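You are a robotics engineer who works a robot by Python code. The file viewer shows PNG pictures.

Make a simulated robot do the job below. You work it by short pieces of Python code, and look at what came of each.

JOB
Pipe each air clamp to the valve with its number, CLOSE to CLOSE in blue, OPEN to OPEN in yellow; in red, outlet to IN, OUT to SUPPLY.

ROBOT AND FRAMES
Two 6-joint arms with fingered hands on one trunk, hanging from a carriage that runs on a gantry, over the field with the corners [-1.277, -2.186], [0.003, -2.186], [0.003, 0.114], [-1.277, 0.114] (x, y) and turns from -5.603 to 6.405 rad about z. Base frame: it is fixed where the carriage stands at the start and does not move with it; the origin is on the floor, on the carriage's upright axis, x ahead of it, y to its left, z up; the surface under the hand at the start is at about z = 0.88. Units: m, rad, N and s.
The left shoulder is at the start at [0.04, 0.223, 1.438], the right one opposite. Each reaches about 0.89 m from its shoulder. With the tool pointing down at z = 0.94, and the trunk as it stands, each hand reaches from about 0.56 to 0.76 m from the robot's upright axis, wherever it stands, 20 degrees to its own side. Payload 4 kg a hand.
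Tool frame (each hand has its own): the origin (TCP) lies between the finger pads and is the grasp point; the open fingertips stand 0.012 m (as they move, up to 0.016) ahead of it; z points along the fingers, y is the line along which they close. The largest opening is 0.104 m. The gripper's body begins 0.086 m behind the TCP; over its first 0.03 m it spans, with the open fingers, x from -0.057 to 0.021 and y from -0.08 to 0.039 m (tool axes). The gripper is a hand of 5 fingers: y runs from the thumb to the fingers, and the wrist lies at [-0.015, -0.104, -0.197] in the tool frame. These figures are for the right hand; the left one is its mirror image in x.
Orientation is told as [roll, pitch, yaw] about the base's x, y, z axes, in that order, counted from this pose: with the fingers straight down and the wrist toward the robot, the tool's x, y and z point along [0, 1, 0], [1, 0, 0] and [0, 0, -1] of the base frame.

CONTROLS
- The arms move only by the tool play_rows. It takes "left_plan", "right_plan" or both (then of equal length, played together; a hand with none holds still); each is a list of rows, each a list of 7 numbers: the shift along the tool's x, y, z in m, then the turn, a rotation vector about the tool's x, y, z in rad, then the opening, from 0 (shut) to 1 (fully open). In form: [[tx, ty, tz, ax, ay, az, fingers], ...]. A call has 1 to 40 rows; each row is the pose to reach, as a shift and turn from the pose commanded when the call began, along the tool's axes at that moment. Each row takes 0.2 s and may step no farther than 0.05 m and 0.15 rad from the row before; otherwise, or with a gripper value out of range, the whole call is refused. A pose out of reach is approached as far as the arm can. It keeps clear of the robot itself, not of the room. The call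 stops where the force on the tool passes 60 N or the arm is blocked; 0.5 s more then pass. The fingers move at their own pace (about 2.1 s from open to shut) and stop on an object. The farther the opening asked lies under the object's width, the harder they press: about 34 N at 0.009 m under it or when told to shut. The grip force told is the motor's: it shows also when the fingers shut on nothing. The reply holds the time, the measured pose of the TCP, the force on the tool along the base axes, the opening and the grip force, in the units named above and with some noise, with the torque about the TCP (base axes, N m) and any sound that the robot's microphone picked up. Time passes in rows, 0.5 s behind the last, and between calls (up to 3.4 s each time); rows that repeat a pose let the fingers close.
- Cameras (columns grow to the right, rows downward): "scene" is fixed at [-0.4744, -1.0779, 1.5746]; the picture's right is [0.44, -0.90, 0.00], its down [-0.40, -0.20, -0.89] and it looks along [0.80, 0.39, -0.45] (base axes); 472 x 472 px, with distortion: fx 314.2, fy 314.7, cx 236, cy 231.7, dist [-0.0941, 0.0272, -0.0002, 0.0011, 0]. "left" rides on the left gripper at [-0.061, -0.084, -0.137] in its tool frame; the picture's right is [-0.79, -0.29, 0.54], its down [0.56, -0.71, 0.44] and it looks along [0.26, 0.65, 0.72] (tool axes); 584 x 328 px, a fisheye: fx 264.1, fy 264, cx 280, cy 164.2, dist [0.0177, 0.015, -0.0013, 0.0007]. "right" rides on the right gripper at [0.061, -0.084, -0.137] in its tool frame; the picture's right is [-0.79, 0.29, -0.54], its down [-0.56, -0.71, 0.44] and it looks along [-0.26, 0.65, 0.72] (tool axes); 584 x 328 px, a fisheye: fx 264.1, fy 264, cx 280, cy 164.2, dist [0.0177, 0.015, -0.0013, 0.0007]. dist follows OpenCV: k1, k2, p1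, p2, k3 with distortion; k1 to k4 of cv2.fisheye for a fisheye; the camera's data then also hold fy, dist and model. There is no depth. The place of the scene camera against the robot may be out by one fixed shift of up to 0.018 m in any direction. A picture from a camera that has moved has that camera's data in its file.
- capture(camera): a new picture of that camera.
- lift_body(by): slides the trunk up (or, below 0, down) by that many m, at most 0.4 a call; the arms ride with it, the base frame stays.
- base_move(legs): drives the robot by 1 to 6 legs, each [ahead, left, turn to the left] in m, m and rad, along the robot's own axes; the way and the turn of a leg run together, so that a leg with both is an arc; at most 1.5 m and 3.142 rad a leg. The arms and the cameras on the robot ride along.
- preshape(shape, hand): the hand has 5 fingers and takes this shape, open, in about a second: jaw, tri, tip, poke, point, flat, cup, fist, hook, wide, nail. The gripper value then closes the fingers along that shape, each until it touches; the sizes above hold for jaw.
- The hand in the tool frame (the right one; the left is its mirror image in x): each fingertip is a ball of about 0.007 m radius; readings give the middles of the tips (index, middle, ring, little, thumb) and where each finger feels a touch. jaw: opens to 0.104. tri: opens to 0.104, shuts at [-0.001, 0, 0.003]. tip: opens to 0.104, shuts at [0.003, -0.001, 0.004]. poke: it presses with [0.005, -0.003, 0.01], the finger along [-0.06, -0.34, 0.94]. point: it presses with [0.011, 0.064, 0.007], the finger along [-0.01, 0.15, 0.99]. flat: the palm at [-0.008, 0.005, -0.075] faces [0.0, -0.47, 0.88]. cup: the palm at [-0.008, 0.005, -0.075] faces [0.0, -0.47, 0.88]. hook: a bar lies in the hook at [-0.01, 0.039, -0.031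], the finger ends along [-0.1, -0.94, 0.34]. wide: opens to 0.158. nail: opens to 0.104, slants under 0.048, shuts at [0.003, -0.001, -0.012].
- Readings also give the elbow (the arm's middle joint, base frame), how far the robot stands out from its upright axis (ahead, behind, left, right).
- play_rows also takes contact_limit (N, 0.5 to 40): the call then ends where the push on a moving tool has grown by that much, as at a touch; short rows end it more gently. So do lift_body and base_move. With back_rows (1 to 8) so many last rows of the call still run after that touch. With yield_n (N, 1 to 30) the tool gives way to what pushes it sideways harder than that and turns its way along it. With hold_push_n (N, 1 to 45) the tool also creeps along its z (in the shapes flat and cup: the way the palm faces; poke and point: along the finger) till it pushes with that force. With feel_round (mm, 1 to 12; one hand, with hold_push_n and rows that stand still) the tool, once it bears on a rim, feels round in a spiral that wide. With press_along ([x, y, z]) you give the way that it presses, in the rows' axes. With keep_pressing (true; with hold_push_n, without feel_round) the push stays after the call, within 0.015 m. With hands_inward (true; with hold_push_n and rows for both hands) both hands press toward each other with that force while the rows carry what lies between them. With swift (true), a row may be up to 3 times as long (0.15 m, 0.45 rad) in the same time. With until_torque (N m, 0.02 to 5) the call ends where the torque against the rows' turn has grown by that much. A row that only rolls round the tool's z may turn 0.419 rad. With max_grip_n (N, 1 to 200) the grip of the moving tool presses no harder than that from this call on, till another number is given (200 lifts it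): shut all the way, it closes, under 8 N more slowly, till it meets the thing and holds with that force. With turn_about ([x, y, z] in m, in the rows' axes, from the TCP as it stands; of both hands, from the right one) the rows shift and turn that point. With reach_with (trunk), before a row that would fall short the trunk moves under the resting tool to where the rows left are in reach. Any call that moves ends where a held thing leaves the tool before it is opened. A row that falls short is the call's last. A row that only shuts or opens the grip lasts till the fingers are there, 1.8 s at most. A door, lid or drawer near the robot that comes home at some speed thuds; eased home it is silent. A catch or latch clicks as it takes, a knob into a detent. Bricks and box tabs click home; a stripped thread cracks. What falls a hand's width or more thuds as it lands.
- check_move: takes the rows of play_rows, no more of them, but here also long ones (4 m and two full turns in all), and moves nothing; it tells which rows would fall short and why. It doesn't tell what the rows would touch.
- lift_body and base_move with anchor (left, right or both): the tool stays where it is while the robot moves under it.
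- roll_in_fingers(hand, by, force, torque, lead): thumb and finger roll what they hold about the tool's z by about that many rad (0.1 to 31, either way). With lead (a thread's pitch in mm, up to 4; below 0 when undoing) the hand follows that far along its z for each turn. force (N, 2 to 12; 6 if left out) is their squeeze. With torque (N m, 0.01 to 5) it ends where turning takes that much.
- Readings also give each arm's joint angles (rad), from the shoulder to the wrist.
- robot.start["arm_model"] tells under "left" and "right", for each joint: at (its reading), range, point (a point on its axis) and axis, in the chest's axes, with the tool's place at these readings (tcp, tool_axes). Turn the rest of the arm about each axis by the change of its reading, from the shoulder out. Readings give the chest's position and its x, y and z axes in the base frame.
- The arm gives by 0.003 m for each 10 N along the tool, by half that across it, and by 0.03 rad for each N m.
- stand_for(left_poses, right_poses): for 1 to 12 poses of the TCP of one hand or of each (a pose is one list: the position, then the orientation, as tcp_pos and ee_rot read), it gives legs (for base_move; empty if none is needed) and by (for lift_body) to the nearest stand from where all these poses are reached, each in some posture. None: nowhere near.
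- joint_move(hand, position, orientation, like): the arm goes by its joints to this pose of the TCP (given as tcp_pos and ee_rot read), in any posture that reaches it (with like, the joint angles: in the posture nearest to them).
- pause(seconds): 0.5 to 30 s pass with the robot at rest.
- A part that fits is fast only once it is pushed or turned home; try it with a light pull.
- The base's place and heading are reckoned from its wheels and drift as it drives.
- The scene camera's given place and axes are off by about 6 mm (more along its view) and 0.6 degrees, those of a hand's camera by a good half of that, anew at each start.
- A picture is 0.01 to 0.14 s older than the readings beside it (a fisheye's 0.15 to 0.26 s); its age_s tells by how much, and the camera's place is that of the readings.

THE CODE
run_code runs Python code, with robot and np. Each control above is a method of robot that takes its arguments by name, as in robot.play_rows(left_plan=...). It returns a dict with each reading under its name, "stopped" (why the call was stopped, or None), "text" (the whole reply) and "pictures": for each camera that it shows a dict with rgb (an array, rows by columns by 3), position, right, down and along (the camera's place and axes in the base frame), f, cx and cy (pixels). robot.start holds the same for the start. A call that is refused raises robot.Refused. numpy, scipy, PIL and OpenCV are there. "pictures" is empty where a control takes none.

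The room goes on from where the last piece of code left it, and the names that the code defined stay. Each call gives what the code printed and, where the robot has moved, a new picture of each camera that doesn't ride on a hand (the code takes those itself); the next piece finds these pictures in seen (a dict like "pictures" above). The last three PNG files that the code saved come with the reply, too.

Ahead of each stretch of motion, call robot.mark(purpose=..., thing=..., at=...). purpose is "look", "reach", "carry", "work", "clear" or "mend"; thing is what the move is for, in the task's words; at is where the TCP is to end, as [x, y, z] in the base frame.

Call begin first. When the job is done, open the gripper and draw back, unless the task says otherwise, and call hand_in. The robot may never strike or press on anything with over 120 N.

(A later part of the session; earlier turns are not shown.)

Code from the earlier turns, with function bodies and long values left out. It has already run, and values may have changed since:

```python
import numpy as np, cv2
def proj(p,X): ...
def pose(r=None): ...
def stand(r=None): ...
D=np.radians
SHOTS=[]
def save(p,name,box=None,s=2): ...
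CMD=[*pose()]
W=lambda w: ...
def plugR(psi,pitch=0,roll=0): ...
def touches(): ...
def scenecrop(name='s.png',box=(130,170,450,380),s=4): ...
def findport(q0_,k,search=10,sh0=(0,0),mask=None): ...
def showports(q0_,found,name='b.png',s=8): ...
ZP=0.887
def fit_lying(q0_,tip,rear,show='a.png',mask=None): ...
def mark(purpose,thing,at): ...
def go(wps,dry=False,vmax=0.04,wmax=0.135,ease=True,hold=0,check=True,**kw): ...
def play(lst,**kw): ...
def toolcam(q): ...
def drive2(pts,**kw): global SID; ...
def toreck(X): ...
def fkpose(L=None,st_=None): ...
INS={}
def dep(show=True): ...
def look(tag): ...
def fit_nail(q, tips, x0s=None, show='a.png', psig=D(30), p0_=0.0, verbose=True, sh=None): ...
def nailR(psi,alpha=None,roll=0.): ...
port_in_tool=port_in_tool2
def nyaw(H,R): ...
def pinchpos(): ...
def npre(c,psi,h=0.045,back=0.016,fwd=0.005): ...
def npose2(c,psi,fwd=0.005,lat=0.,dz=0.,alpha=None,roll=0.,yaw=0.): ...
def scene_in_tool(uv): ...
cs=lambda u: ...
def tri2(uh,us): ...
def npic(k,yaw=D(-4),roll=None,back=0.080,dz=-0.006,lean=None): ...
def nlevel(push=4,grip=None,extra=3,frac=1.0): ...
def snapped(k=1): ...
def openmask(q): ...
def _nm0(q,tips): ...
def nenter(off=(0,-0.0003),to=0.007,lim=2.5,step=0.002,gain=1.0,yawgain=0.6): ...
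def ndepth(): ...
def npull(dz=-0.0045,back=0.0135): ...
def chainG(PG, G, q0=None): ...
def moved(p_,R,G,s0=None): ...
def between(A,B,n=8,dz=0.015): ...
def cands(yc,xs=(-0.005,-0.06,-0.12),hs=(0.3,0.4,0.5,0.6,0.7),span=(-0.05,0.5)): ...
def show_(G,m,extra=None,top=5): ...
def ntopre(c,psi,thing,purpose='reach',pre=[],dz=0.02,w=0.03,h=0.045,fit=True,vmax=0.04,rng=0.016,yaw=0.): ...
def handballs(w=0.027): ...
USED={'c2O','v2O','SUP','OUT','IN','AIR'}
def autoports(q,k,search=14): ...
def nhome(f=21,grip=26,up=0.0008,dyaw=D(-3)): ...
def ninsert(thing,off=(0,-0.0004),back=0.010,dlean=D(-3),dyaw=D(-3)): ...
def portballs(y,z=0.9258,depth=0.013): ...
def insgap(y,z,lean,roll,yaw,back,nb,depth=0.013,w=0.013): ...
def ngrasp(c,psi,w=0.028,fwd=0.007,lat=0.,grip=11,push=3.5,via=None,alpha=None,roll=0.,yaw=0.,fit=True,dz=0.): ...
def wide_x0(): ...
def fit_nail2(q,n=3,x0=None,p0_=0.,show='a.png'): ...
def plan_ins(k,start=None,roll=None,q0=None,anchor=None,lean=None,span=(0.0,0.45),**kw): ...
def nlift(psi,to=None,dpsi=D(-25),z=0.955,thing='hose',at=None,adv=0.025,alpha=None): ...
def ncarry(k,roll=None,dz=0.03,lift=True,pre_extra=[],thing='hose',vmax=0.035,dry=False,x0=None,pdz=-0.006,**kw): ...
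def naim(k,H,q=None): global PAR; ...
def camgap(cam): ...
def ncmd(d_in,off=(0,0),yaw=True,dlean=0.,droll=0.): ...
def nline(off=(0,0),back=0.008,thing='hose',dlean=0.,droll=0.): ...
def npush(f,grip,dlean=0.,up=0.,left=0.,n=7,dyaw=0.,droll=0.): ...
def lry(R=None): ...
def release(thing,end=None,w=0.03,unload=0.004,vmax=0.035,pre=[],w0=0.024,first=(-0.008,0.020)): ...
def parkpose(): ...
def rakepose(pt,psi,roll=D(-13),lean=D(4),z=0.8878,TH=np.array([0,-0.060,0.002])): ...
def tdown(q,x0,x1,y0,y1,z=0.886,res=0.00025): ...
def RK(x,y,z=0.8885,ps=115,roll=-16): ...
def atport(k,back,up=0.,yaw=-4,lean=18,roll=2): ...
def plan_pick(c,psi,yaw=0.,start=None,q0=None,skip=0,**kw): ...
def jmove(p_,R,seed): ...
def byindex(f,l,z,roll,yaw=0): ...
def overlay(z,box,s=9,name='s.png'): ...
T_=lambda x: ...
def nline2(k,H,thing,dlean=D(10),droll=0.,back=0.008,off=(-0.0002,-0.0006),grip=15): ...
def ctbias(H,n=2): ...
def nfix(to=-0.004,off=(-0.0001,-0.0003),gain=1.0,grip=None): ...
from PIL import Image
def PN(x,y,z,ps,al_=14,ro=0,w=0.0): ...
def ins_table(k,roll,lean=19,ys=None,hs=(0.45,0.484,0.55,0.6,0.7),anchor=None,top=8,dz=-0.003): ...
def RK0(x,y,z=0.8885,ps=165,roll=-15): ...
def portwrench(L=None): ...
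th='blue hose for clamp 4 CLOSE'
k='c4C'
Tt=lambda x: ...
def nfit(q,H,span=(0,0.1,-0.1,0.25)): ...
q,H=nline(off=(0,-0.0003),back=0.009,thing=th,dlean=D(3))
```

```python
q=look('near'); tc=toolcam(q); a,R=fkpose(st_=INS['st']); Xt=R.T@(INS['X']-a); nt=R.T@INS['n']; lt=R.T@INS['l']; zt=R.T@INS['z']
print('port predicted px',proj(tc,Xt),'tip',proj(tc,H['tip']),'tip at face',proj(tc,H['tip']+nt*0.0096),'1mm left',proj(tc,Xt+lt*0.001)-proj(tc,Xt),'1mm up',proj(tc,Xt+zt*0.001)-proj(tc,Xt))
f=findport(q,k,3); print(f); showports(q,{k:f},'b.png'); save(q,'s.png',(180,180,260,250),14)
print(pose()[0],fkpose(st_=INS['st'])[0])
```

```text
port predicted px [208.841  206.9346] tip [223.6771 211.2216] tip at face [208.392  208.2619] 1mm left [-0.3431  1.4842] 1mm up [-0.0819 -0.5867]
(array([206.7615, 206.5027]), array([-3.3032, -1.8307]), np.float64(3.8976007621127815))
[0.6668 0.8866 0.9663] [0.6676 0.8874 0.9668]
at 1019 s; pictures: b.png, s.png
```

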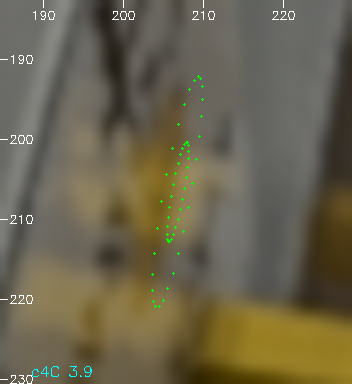

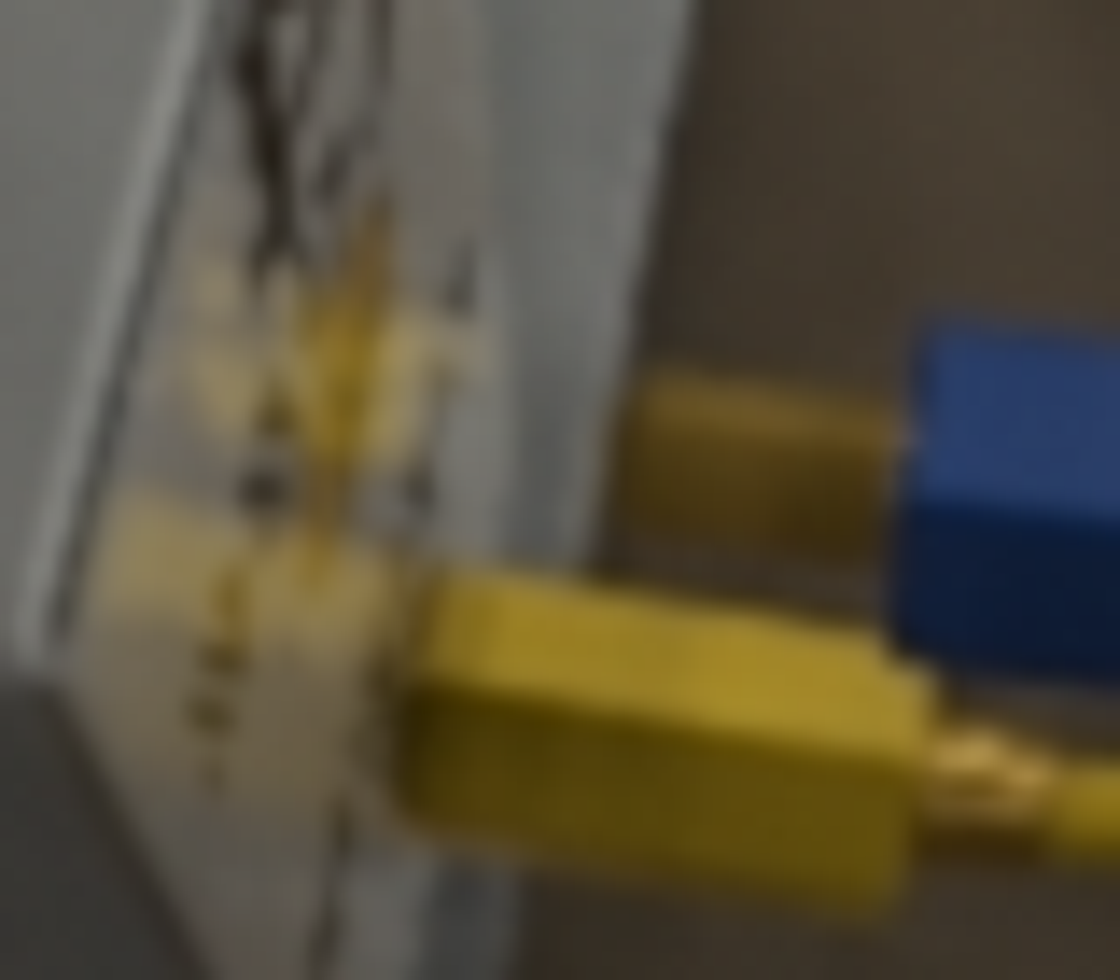

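```python
qn=q; qp=[s for s in SHOTS if s['tag']=='c4C'][-1]
def overlay_pts(q_,Xt_,nt_,zt_,lt_,name,box,s=10):
    tc=toolcam(q_); im=np.array(Image.fromarray(q_['rgb'][box[1]:box[3],box[0]:box[2]]).resize(((box[2]-box[0])*s,(box[3]-box[1])*s),Image.BICUBIC))
    im=np.clip(im.astype(float)*1.5,0,255).astype(np.uint8)
    def dr(P,col):
        for u in proj(tc,np.array(P)): cv2.circle(im,tuple(int(v) for v in (u-box[:2]+0.5)*s),1,col,-1)
    an=np.linspace(0,2*np.pi,40)
    for r_ in (0.004,0.009): dr([Xt_+r_*(np.cos(t)*lt_+np.sin(t)*zt_) for t in an],(0,255,0))
    O=Xt_-zt_*0.0498
    for s_ in (0.0,0.0292): dr([O-nt_*s_+0.0086*(np.cos(t)*lt_+np.sin(t)*zt_) for t in an],(255,0,255))
    dr([Xt_+zt_*0.045+lt_*t for t in np.linspace(-0.025,0.025,40)],(0,255,255))
    Image.fromarray(im).save(name)
overlay_pts(qn,Xt,nt,zt,lt,'s.png',np.array([170,150,270,270]),8)
Xp,np_,zp=port_in_tool(qp,k); overlay_pts(qp,Xp,np_,zp,np.cross(zp,np_),'b.png',np.array([105,150,205,270]),8)
print(fkpose(qp['L'],INS['st'])[0],qp['tcp'][0],lry(fkpose(qp['L'],INS['st'])[1]),lry(qp['tcp'][1]),lry(fkpose(st_=INS['st'])[1]),lry())
```

```text
[0.6332 0.884  0.9622] [0.6314 0.884  0.9624] [-4.  18.8  2. ] [-4.  18.7  2. ] [ 2.1 21.7  2. ] [ 2.  21.8  2.1]
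at 1019 s; pictures: s.png, b.png
```

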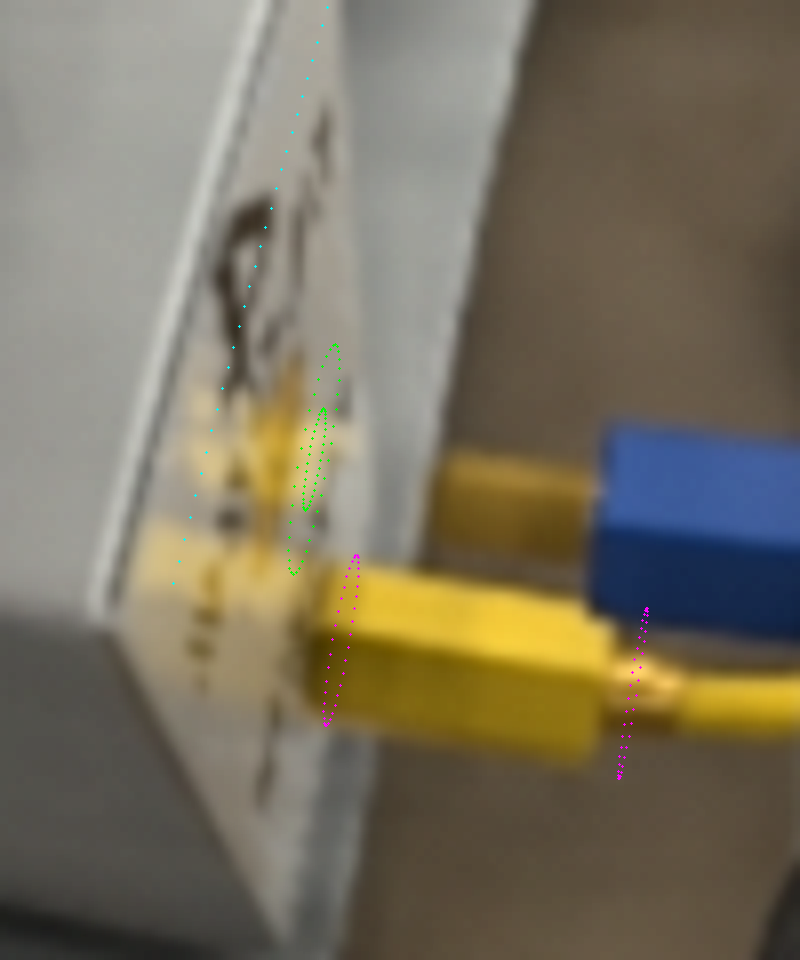

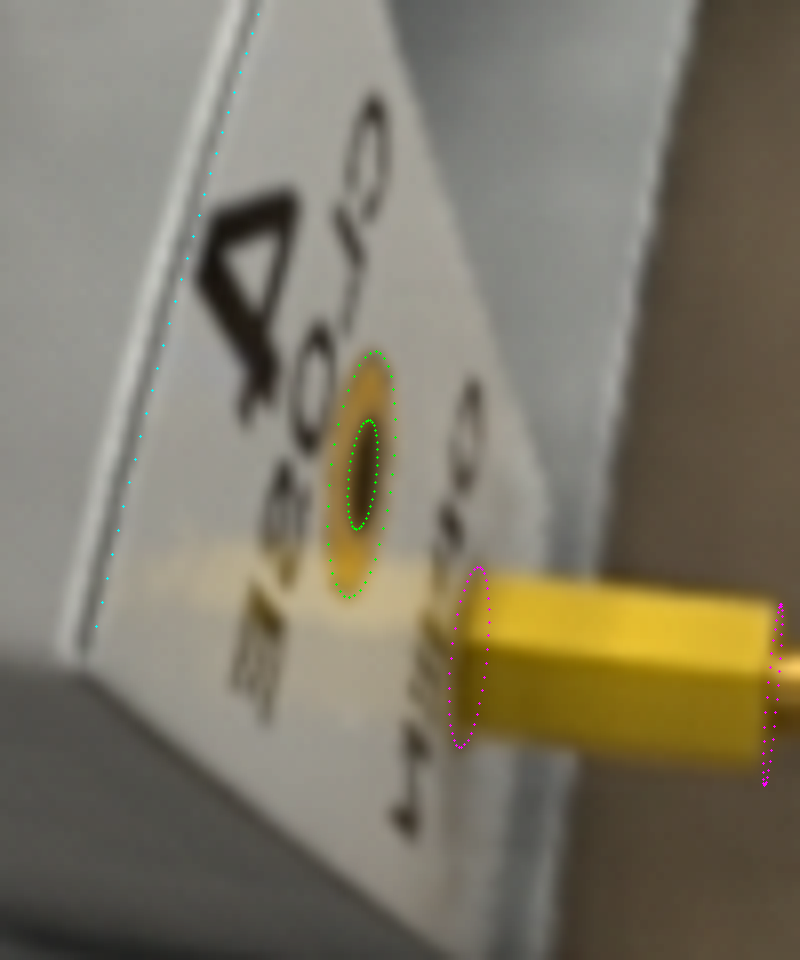

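```python
r=robot.capture(camera='left'); print(r['text'][:600]); p_=r['pictures']['left']; print({k_:v for k_,v in p_.items() if k_!='rgb'})
for s_ in SHOTS[-5:]: print(s_['tag'],s_.get('age_s'),s_['position'],s_['tcp'][0])
```

```text
taken
{'position': array([ 0.691 , -0.9454,  1.1284]), 'right': array([ 0.9762, -0.1019, -0.1917]), 'down': array([-0.1867, -0.8446, -0.5018]), 'along': array([-0.1107,  0.5256, -0.8435]), 'f': 264.1, 'cx': 280.0, 'cy': 164.2, 'fy': 264.0, 'dist': array([ 0.0177,  0.015 , -0.0013,  0.0007]), 'model': 'fisheye', 'age_s': 0.212}
c4C 0.193 [0.6715 0.9404 1.1222] [0.6314 0.884  0.9624]
c4C 0.205 [0.6715 0.9404 1.1223] [0.6314 0.884  0.9624]
near 0.18 [0.6715 0.9404 1.1224] [0.6314 0.884  0.9624]
near 0.212 [0.691  0.9454 1.1284] [0.6668 0.8866 0.9663]
near 0.212 [0.691  0.9454 1.1284] [0.6668 0.8866 0.9663]
at 1019 s; pictures: none, as the robot has not moved
```

```python
q,H=nfix(to=-0.0048,off=(0.0001,-0.0004),gain=0.9)
a,R=fkpose(st_=INS['st']); overlay_pts(q,R.T@(INS['X']-a),R.T@INS['n'],R.T@INS['z'],R.T@INS['l'],'s.png',np.array([170,150,270,270]),8); print(q['age_s'])
```

```text
L t 1020.1 stop None | tcp [0.6726 0.8854 0.9669] rpy [0.358, 0.14, -1.795] F [0.0, 0.8, -0.1] T [0.02, 0.01, 0.04] w 0.0104 g 5.3
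    right_mean force : [-0.08, 0.05, -0.52]
in pinch fwd,lat,up [10.6 -1.2 -0.8] yaw,pitch,roll [ 14.2 -28.1  64. ] sd [0.2 0.4] rms 4.8 tip [36.6 -9.5  5.9]
   world yaw,pitch [ 0.7 -6.3]
   tip - port (in, left, up) mm [-4.4  0.2  0. ]
   contact mid - axis: left 0.57, tool z -0.86 mm
0.207
at 1020 s; pictures: scene, a.png, s.png
```

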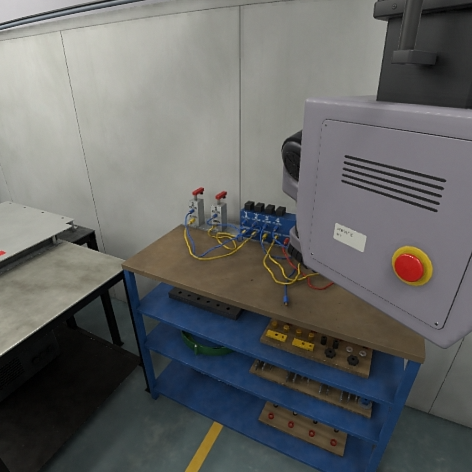

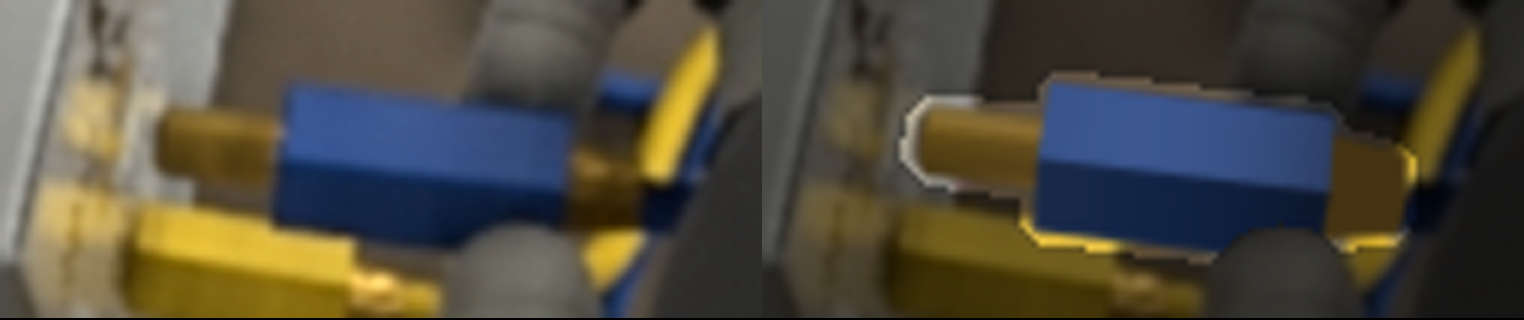

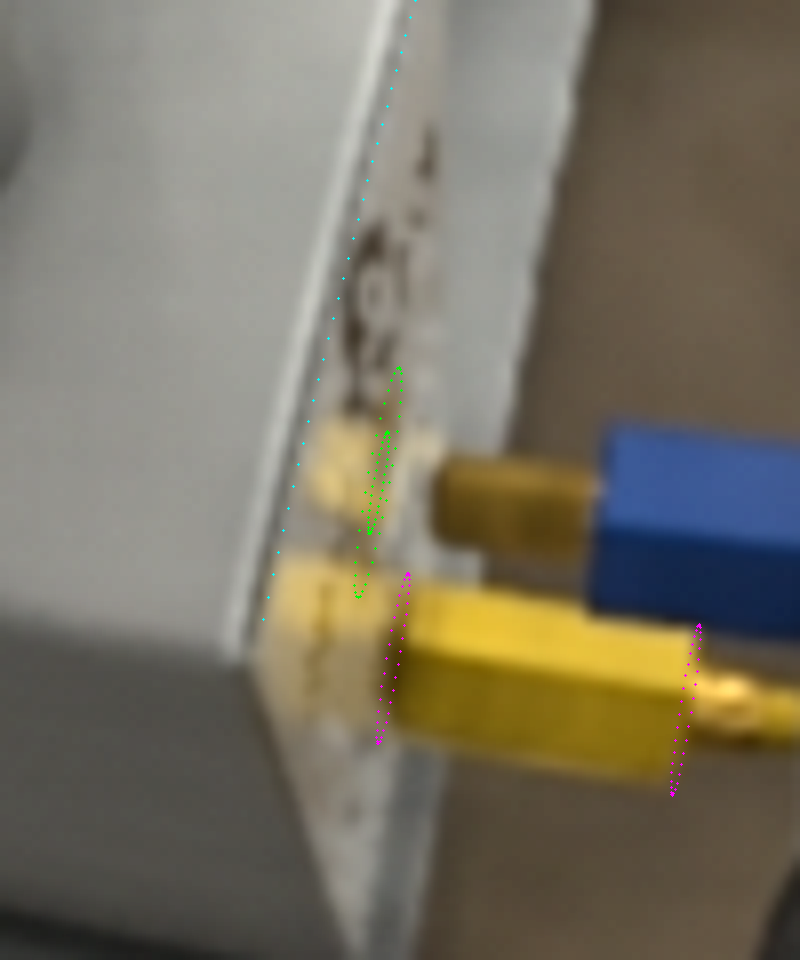

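```python
o=nenter(off=(0.0,-0.0004),to=0.007,lim=2.5,step=0.0016,gain=0.8,yawgain=0.3); pinchpos(); touches()
```

```text
L t 1022.2 stop stopped in row 8 (left hand): the force on the tool changed by as much as was asked; the commanded pose now lies on the row's line, as far along as the tool got | tcp [0.68   0.8865 0.9646] rpy [0.358, 0.14, -1.795] F [-0.8, 0.4, -0.1] T [0.03, 0.0, -0.03] w 0.0097 g 7.5
    stopped in row 8 (left hand) : the force on the tool changed by as much as was asked; the commanded pose now lies on the row's line, as far along as the tool got
   tip - port (in, left, up) mm [ 3.5 -0.  -1.3]
   pinch - port: by TCP [-35.1   0.7   2.4] by joints [-34.4   0.5   3.1] tips x [7.4 0.3]
tips tool [ 0.0074  0.0098 -0.0119  0.0003 -0.0143 -0.0123] world [0.6801 0.8746 0.9768 0.6789 0.8996 0.9781]
  touch 0 [0.0061, 0.0052, -0.0119] rel [-0.0013 -0.0046  0.    ] world [0.6799 0.8793 0.977 ]
  touch 4 [0.0014, -0.0088, -0.0138] rel [ 0.0011  0.0055 -0.0015] world [0.6781 0.894  0.9791]
at 1022 s; pictures: scene
```

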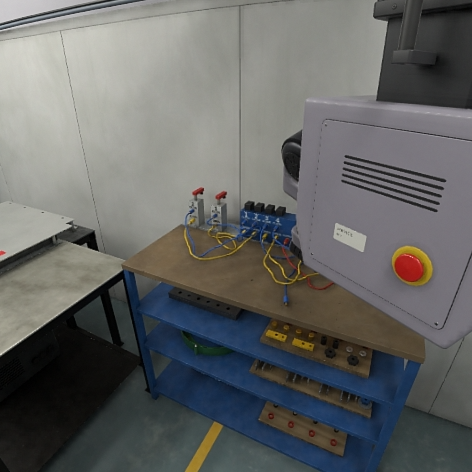

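```python
nlevel(push=4,extra=2); d_=ndepth(); portwrench()
if d_>3:
    npush(11,16,dlean=D(-2),dyaw=D(-6),up=0.0005,left=0.0003,n=6); ndepth(); print(snapped(1),lry()); portwrench()
```

```text
rise -2.3 side 0.1
L t 1023.4 stop None | tcp [0.6813 0.8861 0.9638] rpy [0.36, 0.137, -1.798] F [-3.0, -0.9, -0.2] T [0.02, -0.01, -0.04] w 0.0097 g 11.6
    right_mean force : [-3.76, -0.65, 0.37]
   pinch - port: by TCP [-34.5  -0.    2.1] by joints [-34.1   0.3   1.3] tips x [ 7.4 -0.4]
   depth ~3.1 mm at 3.0 N
   F [-3.76 -0.65  0.37] T at port [ 0.01   0.037 -0.021]
L t 1025.0 stop None | tcp [0.6853 0.8853 0.9634] rpy [0.328, 0.133, -1.911] F [-5.9, 0.1, 1.4] T [0.01, -0.08, -0.04] w 0.0081 g 16.2
    right_mean force : [-5.04, -0.58, 1.01]
   pinch - port: by TCP [-30.9  -1.    1.3] by joints [-29.2  -0.    0.9] tips x [ 7.4 -2.1]
   depth ~7.3 mm at 5.9 N
False [-4.4 20.1  2.3]
   F [-5.04 -0.58  1.01] T at port [ 0.007  0.014 -0.035]
at 1025 s; pictures: scene
```

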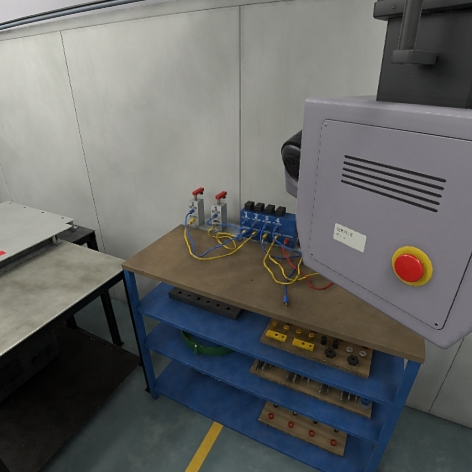

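```python
npush(23,27,dlean=D(-3),dyaw=D(-10),up=0.0018,left=0.0016,n=10); ndepth(); print(snapped(1),lry()); touches(); portwrench()
```

```text
L t 1027.1 stop None | tcp [0.6934 0.8866 0.962 ] rpy [0.274, 0.111, -2.098] F [-19.1, 0.2, 2.2] T [-0.01, -0.26, -0.07] w 0.0076 g 27.0
    right_mean force : [-15.09, -0.45, 1.26]
    heard : snap
   pinch - port: by TCP [-24.6   0.1  -0.2] by joints [-18.7   0.4   1.3] tips x [ 7.4 -6. ]
   depth ~15.3 mm at 19.1 N
True [-14.8  16.8   1.9]
tips tool [ 0.0074  0.0098 -0.0119 -0.006  -0.009  -0.0147] world [0.6911 0.8749 0.9743 0.6888 0.898  0.9754]
  touch 0 [0.005, 0.0072, -0.0134] rel [-0.0024 -0.0026 -0.0015] world [0.69   0.8785 0.9754]
  touch 4 [-0.0044, -0.0049, -0.0147] rel [0.0016 0.0041 0.    ] world [0.688  0.8937 0.9754]
   F [-15.09  -0.45   1.26] T at port [-0.011 -0.    -0.059]
at 1027 s; pictures: scene
```

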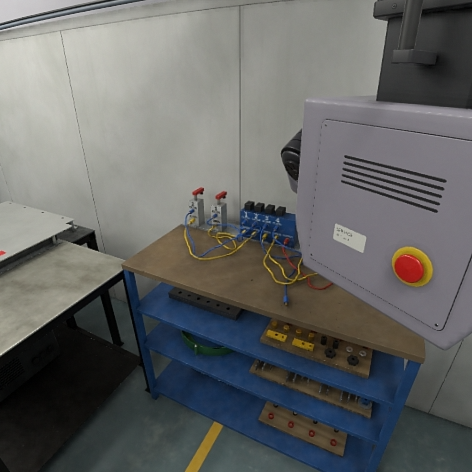

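```python
npull(dz=-0.004,back=0.013); ndepth(); print(lry())
```

```text
L t 1028.3 stop None | tcp [0.6921 0.8865 0.9614] rpy [0.276, 0.116, -2.088] F [4.8, -0.6, 0.1] T [0.01, 0.03, -0.03] w 0.0064 g 27.5
    right_mean force : [4.64, 0.1, 0.71]
   pinch - port: by TCP [-24.5   1.   -0. ] by joints [-25.2   1.8  -0.4] tips x [ 7.  -3.8]
   depth ~13.5 mm at -4.8 N
[-14.2  17.    2.1]
at 1028 s; pictures: scene
```

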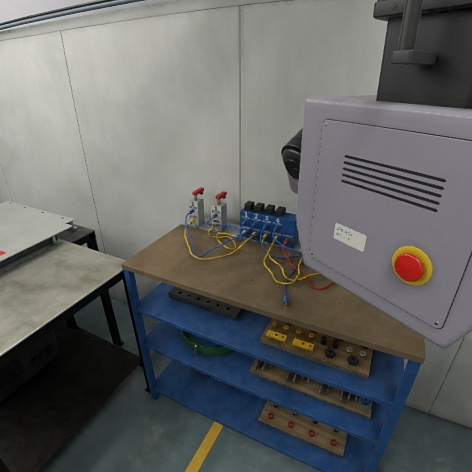

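```python
a,R=CMD[0].copy(),CMD[1].copy(); nn=INS['n']
play([(a+(-nn*0.0016+[0,0,-0.0004]),R,0.0)]*2); pinchpos(); ndepth()
```

```text
L t 1028.8 stop None | tcp [0.692  0.8863 0.9614] rpy [0.278, 0.12, -2.089] F [8.1, -0.6, 0.9] T [0.03, 0.1, -0.03] w 0.0063 g 27.1
   pinch - port: by TCP [-25.    0.7  -0.4] by joints [-26.2   1.6  -0.8] tips x [ 7.  -4.6]
   depth ~13.2 mm at -8.1 N
at 1029 s; pictures: scene
```

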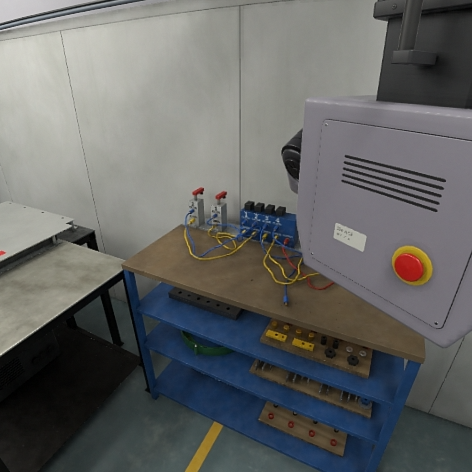

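```python
USED.add('c4C')
a,R=CMD[0].copy(),CMD[1].copy()
q=release(th,(np.array([0.51,0.90,1.02]),nailR(D(62),D(12),0),W(0.03)),unload=0.004,w0=0.021,first=(-0.009,0.020),pre=[(a+[-0.05,0.002,0.05],nailR(D(0),D(15),D(2)),W(0.03))])
CMD[:]=pose(); scenecrop('s.png',(230,215,350,325),9)
th='blue hose for clamp 3 CLOSE'; k='c3C'; psi=D(158); c=toreck([0.361,-0.842,ZP])
G=np.array([(x,y,h,1.438) for x in (-0.008,-0.06,-0.11,-0.16,-0.21) for y in np.arange(0.95,1.40,0.04) for h in (0.1,0.2,0.3,0.4,0.504)])
Tt=lambda x:(np.tile(x[0],(len(G),1)),np.tile(x[1],(len(G),1,1)))
A=moved(*CMD,G); pre=npre(c,psi); gg=npose2(c,psi,0.008,alpha=D(15)); up=PN(0.33,-0.98,0.95,125)
m,Q=chainG([A]+between(A,pre)+[Tt(gg)]+between(Tt(gg),up[:2],n=3),G,None)
s=stand(); d=np.hypot(G[:,0]-s[0],G[:,1]-s[1])+0.4*np.abs(G[:,2]-s[2])
for i in np.argsort(-(np.minimum(m[1:].min(0),0.3)-0.4*d))[:8]: print(G[i][:3],np.round(m[:,i],2),np.round(A[0][i],3))
```

```text
rows 15 max err 0.0000 min margin 0.04 max dq 0.21 end q [-0.37  0.53  2.21 -0.09 -1.57  1.59]
L t 1032.5 stop None | tcp [0.5199 0.8986 1.0231] rpy [0.204, 0.055, -0.754] F [-0.2, -0.2, -1.0] T [0.01, -0.02, -0.01] w 0.0296 g 0.0
[-0.06  1.07  0.3 ] [0.32 0.32 0.32 0.33 0.37 0.41 0.45 0.51 0.54 0.62 0.53 0.4  0.31] [0.413 0.749 1.023]
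[-0.11   0.99   0.504] [0.32 0.32 0.31 0.33 0.36 0.41 0.46 0.51 0.53 0.56 0.54 0.45 0.32] [0.418 0.771 1.023]
[-0.11  1.07  0.4 ] [0.32 0.31 0.29 0.3  0.32 0.38 0.45 0.49 0.51 0.56 0.58 0.47 0.42] [0.392 0.798 1.023]
[-0.06  1.11  0.2 ] [0.32 0.33 0.34 0.37 0.41 0.46 0.51 0.55 0.61 0.68 0.6  0.45 0.37] [0.378 0.743 1.023]
[-0.11  1.03  0.4 ] [0.32 0.32 0.33 0.35 0.4  0.45 0.5  0.54 0.57 0.62 0.6  0.48 0.35] [0.392 0.758 1.023]
[-0.008  1.11   0.2  ] [0.32 0.31 0.3  0.3  0.33 0.38 0.42 0.47 0.51 0.61 0.47 0.33 0.28] [0.43  0.743 1.023]
[-0.16   1.03   0.504] [0.32 0.31 0.3  0.31 0.34 0.39 0.47 0.49 0.5  0.53 0.58 0.55 0.51] [0.368 0.811 1.023]
[-0.06  1.15  0.2 ] [0.32 0.31 0.31 0.32 0.36 0.42 0.48 0.52 0.57 0.62 0.6  0.46 0.37] [0.378 0.783 1.023]
at 1033 s; pictures: scene, r2.png, s.png
```

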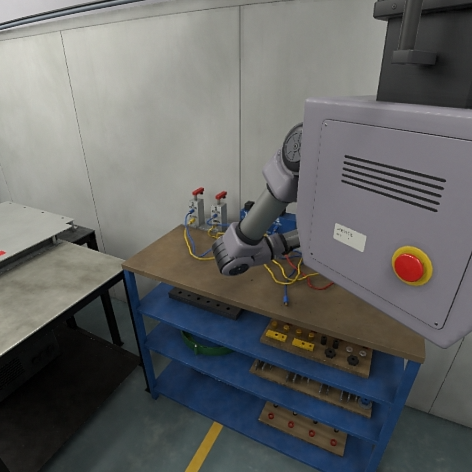

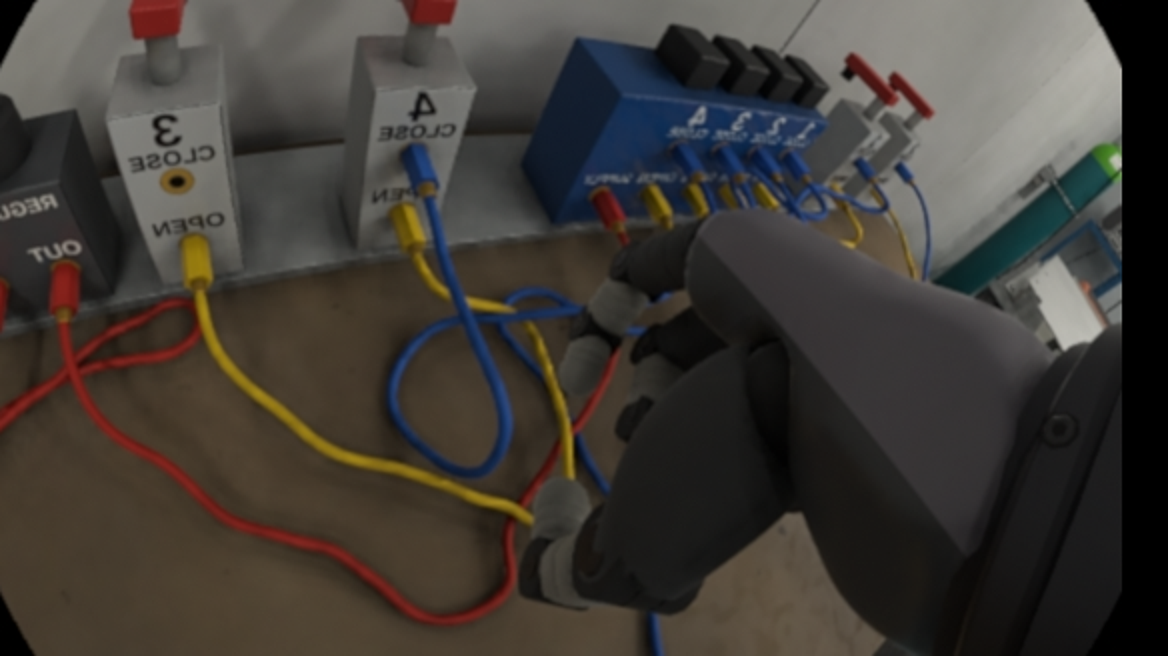

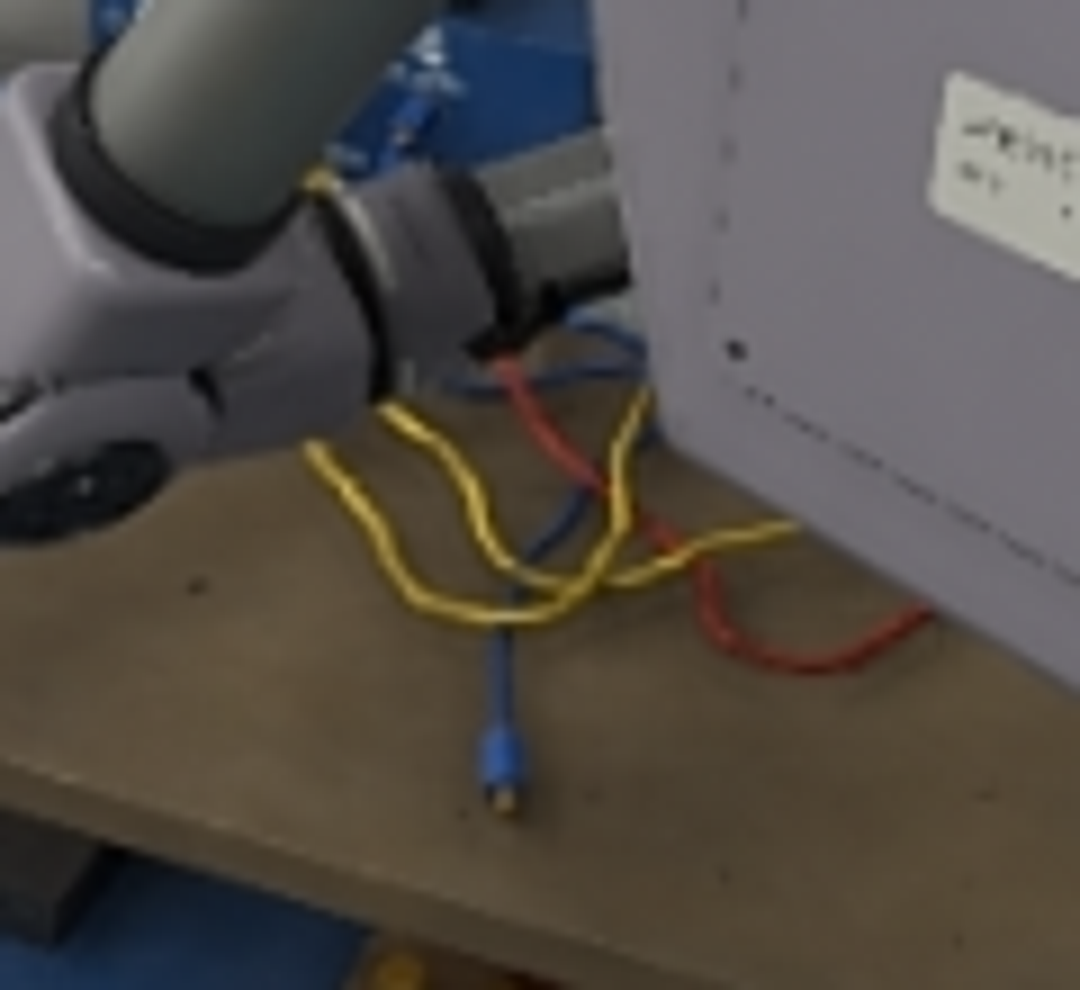

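```python
i=np.argmin(np.abs(G[:,:3]-[-0.11,1.11,0.4]).sum(1)); print(G[i],np.round(m[:,i],2))
assert m[:,i].min()>0.15
mark('reach',th,c); drive2([(-0.12,1.11,0.4)])
c=toreck([0.361,-0.842,ZP])
q=ntopre(c,psi,th,fit=False,dz=0.01)
Image.fromarray(tdown(q,0.30,0.52,-0.74,-0.96,res=0.0003)).save('td.png')
```

```text
[-0.11   1.11   0.4    1.438] [0.32 0.29 0.25 0.22 0.22 0.26 0.32 0.38 0.43 0.5  0.5  0.47 0.4 ]
L t 1034.0 stop None | tcp [0.3836 0.8392 1.0228] rpy [0.205, 0.059, -0.861] F [-0.5, 0.4, 0.1] T [-0.01, 0.01, 0.01] w 0.0296 g 0.0
stand [-0.1207  1.1119  0.4     1.4375]
route [-0.03  0.01 -0.15 -0.03  0.02 -0.05] q min 0.22 len 0.14 rows 15 clear 0.259
rows 15 max err 0.0000 min margin 0.29 max dq 0.30 end q [-0.34  0.94  1.75  1.35 -0.85 -0.52]
L t 1037.7 stop None | tcp [0.3843 0.836  0.9238] rpy [0.168, 0.048, 0.911] F [-0.2, 0.1, -0.5] T [-0.03, -0.02, -0.0] w 0.0296 g 0.1
    right_mean force : [0.28, 0.08, 0.01]
at 1038 s; pictures: scene, r2.png, td.png
```

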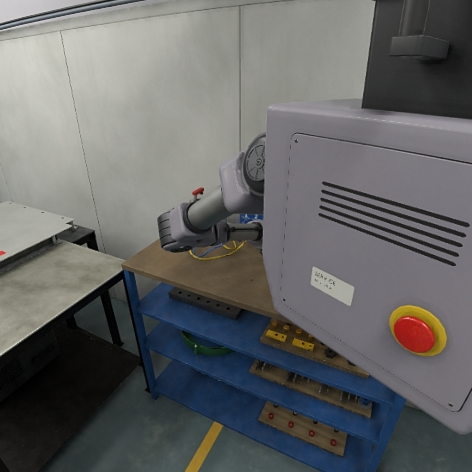

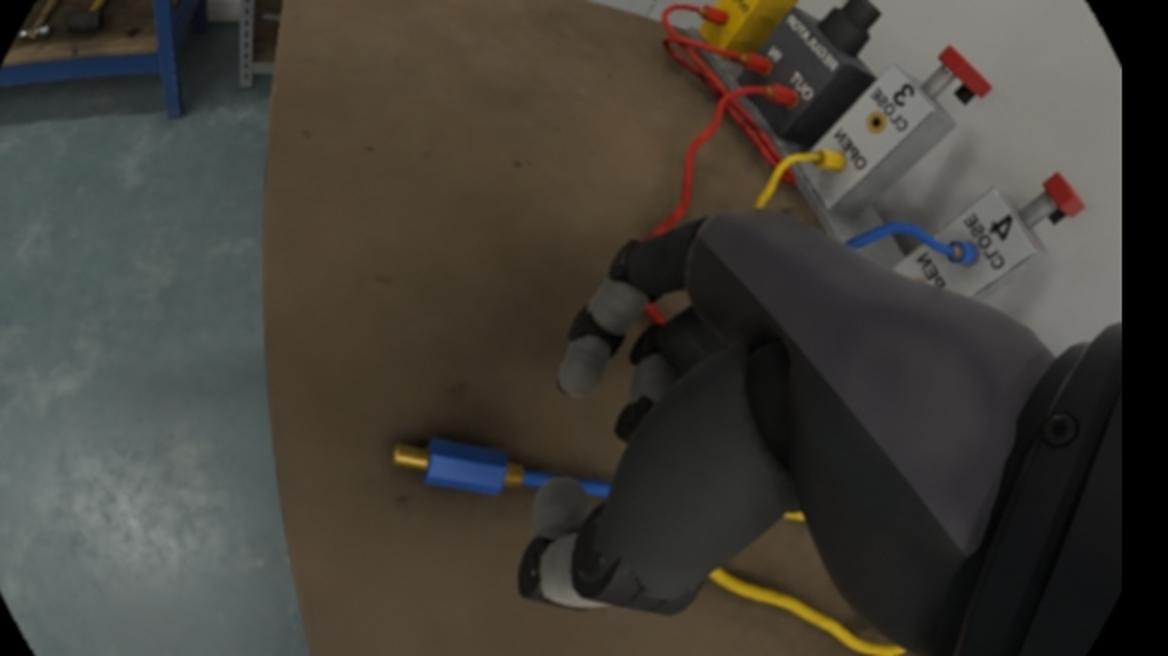

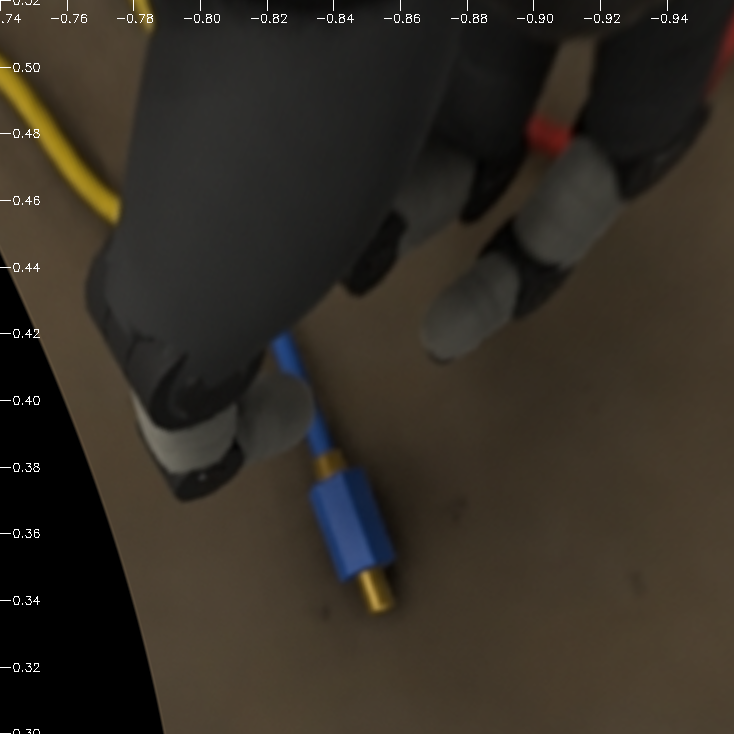

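```python
c,psi=fit_lying(q,np.array([394,454])/2,np.array([523,477])/2)
q,_=ngrasp(c,psi,0.028,0.0072,0,alpha=D(16),roll=D(-1),push=4.5,fit=False)
x0=np.array([0.008,-0.0003,-0.001,D(17),D(-16),D(25)])
H=fit_nail(q,q['tips'],x0s=[x0+[f_,0,0,0,0,r_] for f_ in (-0.002,0,0.002) for r_ in (0,0.35,-0.35)],p0_=-D(16))
```

```text
lying [0.362  0.8454] dz 0.1 psi,pitch,roll [159.4   0.2  30. ] rms 3.8
rows 5 max err 0.0000 min margin 0.65 max dq 0.06 end q [-0.21  0.78  1.55  1.38 -1.01 -0.7 ]
L t 1039.1 stop None | tcp [0.3712 0.8463 0.8763] rpy [0.27, 0.058, 0.941] F [0.0, -0.3, 0.6] T [-0.02, 0.01, -0.0] w 0.0296 g 0.1
tips tool [ 0.0083  0.0221 -0.0122  0.0011 -0.0218 -0.013 ] world [0.3808 0.8676 0.889  0.3608 0.8279 0.8904]
  touch 0 [0.0027, 0.0169, -0.005] rel [-0.0056 -0.0052  0.0072] world [0.3803 0.8609 0.8809]
L t 1041.0 stop None | tcp [0.3715 0.8452 0.8733] rpy [0.268, 0.058, 0.941] F [-1.0, -0.2, 2.1] T [0.02, 0.01, -0.02] w 0.0137 g 11.5
    right_mean force : [-0.07, 0.03, 3.54]
tips tool [ 0.0073  0.0108 -0.0128  0.0005 -0.0156 -0.0141] world [0.3754 0.8567 0.8869 0.3654 0.8313 0.8879]
  touch 0 [0.0052, 0.0066, -0.0126] rel [-0.0021 -0.0042  0.0002] world [0.3745 0.8521 0.8864]
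  touch 4 [0.0013, -0.0098, -0.013] rel [0.0008 0.0058 0.0011] world [0.3679 0.8366 0.8867]
in pinch fwd,lat,up [ 9.2 -0.4 -0. ] yaw,pitch,roll [ 17.  -14.4  35.2] sd [0.2 0.3] rms 3.5 tip [ 37.7 -12.3  -4.4]
at 1041 s; pictures: scene, r2.png, a.png
```

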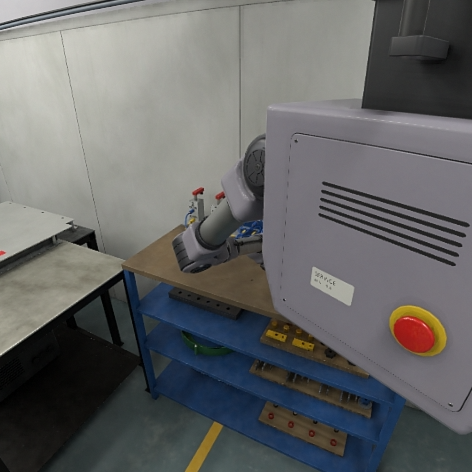

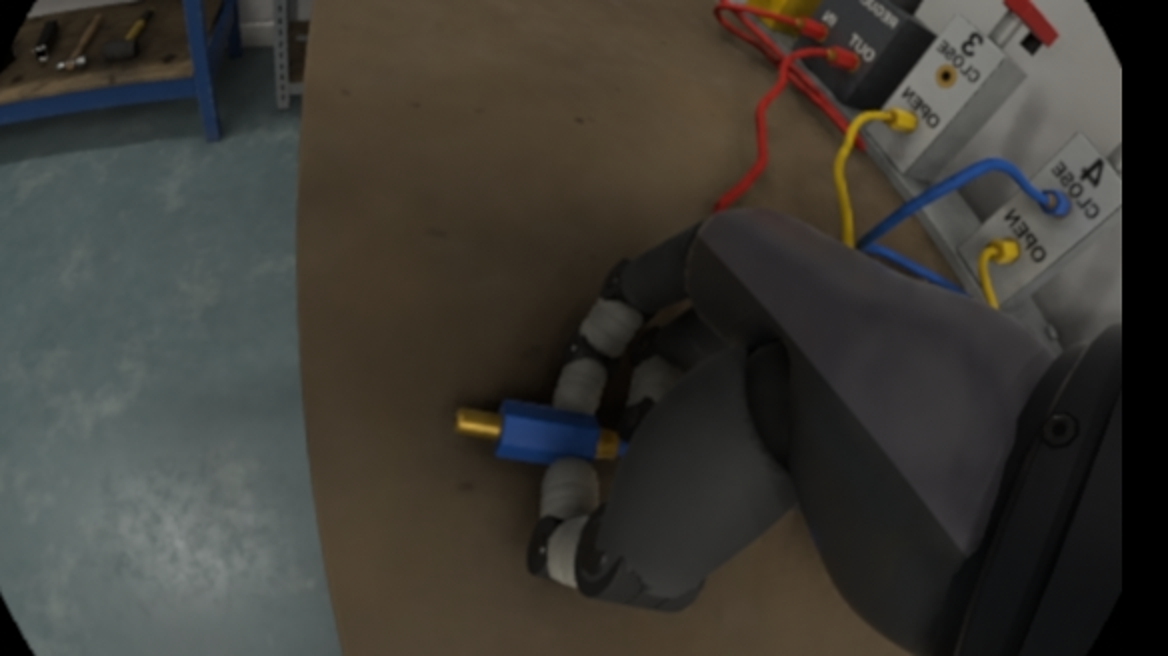

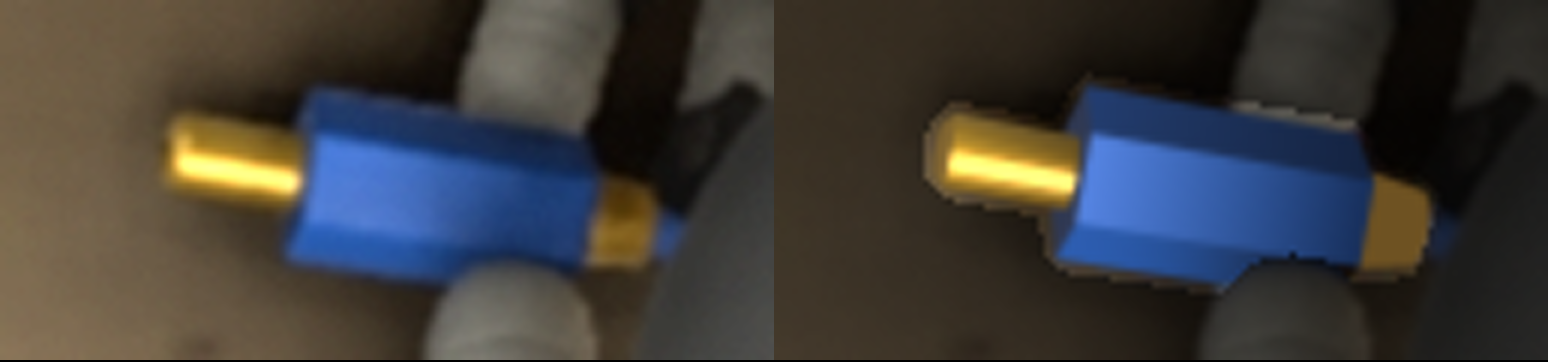

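```python
a,R=CMD[0].copy(),CMD[1].copy(); d=plugR(psi)[:,0]
wps=[(a+d*0.004+[0,0,0.012],R,0.0),PN(0.335,-0.885,0.908,148,15),PN(0.325,-0.94,0.92,132,15),PN(0.335,-0.985,0.935,118,15)]
mark('carry',th,npic(k)[0]); go(wps,vmax=0.026,wmax=0.14); touches()
q=look('lift'); save(q,'r2.png'); H=nfit(q,H)
ins_table(k,2,lean=19,anchor=np.array([0.676,0.631]),top=0)
G=np.array([(-0.008,y,h,1.438) for y in np.arange(1.08,1.30,0.025) for h in (0.45,0.5,0.55,0.6)]); Tt=lambda x:(np.tile(x[0],(len(G),1)),np.tile(x[1],(len(G),1,1)))
A=moved(*CMD,G); pic=npic(k,roll=D(2),lean=D(19),dz=0); f1=npic(k,yaw=D(-4),roll=D(2),back=0.03,dz=0,lean=D(17)); f2=npic(k,yaw=D(-19),roll=D(2),back=0.008,dz=0,lean=D(14))
m,Q=chainG([A]+between(A,pic)+[Tt(f1),Tt(f2)],G,None); an=np.linalg.norm(A[0][:,:2]-[0.676,0.631],axis=1)
sc=np.minimum(m[-3:].min(0),0.22)+0.5*np.minimum(m[:-3].min(0),0.25)-2*np.maximum(0,an-0.48)
for i in np.argsort(-sc)[:6]: print(G[i][:3],np.round(m[:,i],2),'hand',np.round(A[0][i],3),'anc %.2f'%an[i])
```

```text
rows 9 max err 0.0000 min margin 0.47 max dq 0.20 end q [-0.34  0.25  2.04  0.27 -1.07  0.38]
L t 1043.2 stop None | tcp [0.3401 0.9864 0.922 ] rpy [0.255, 0.07, 0.223] F [0.4, 0.4, -0.3] T [-0.0, 0.0, -0.01] w 0.01 g 4.9
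tips tool [ 0.0069  0.0098 -0.012   0.0005 -0.015  -0.0129] world [0.3497 0.9923 0.9346 0.327  0.9806 0.9356]
  touch 0 [0.0043, 0.0058, -0.0101] rel [-0.0026 -0.004   0.0019] world [0.3461 0.9894 0.9324]
  touch 4 [0.0013, -0.0102, -0.0127] rel [0.0008 0.0048 0.0002] world [0.3315 0.9824 0.9353]
in pinch fwd,lat,up [ 8.5 -1.5 -2. ] yaw,pitch,roll [ 17.5 -12.7  46. ] sd [0.2 0.3] rms 6.2 tip [ 37.  -11.6  -2.7]
[-0.008  1.13   0.55 ] [0.48 0.51 0.57 0.55 0.53 0.49 0.37 0.25 0.15 0.23 0.15] hand [0.467 1.074 0.923] anc 0.49
[-0.008  1.08   0.6  ] [0.48 0.52 0.55 0.52 0.49 0.48 0.35 0.23 0.13 0.21 0.11] hand [0.469 1.048 0.923] anc 0.47
[-0.008  1.105  0.6  ] [0.48 0.51 0.57 0.55 0.53 0.47 0.35 0.23 0.12 0.2  0.17] hand [0.469 1.073 0.923] anc 0.49
[-0.008  1.155  0.5  ] [0.48 0.52 0.57 0.54 0.52 0.51 0.39 0.28 0.18 0.27 0.12] hand [0.463 1.076 0.923] anc 0.49
[-0.008  1.105  0.55 ] [0.48 0.52 0.55 0.52 0.49 0.47 0.37 0.26 0.16 0.24 0.09] hand [0.467 1.049 0.923] anc 0.47
[-0.008  1.18   0.5  ] [0.48 0.51 0.56 0.58 0.56 0.5  0.39 0.28 0.18 0.27 0.16] hand [0.463 1.101 0.923] anc 0.52
at 1043 s; pictures: scene, r2.png, a.png
```

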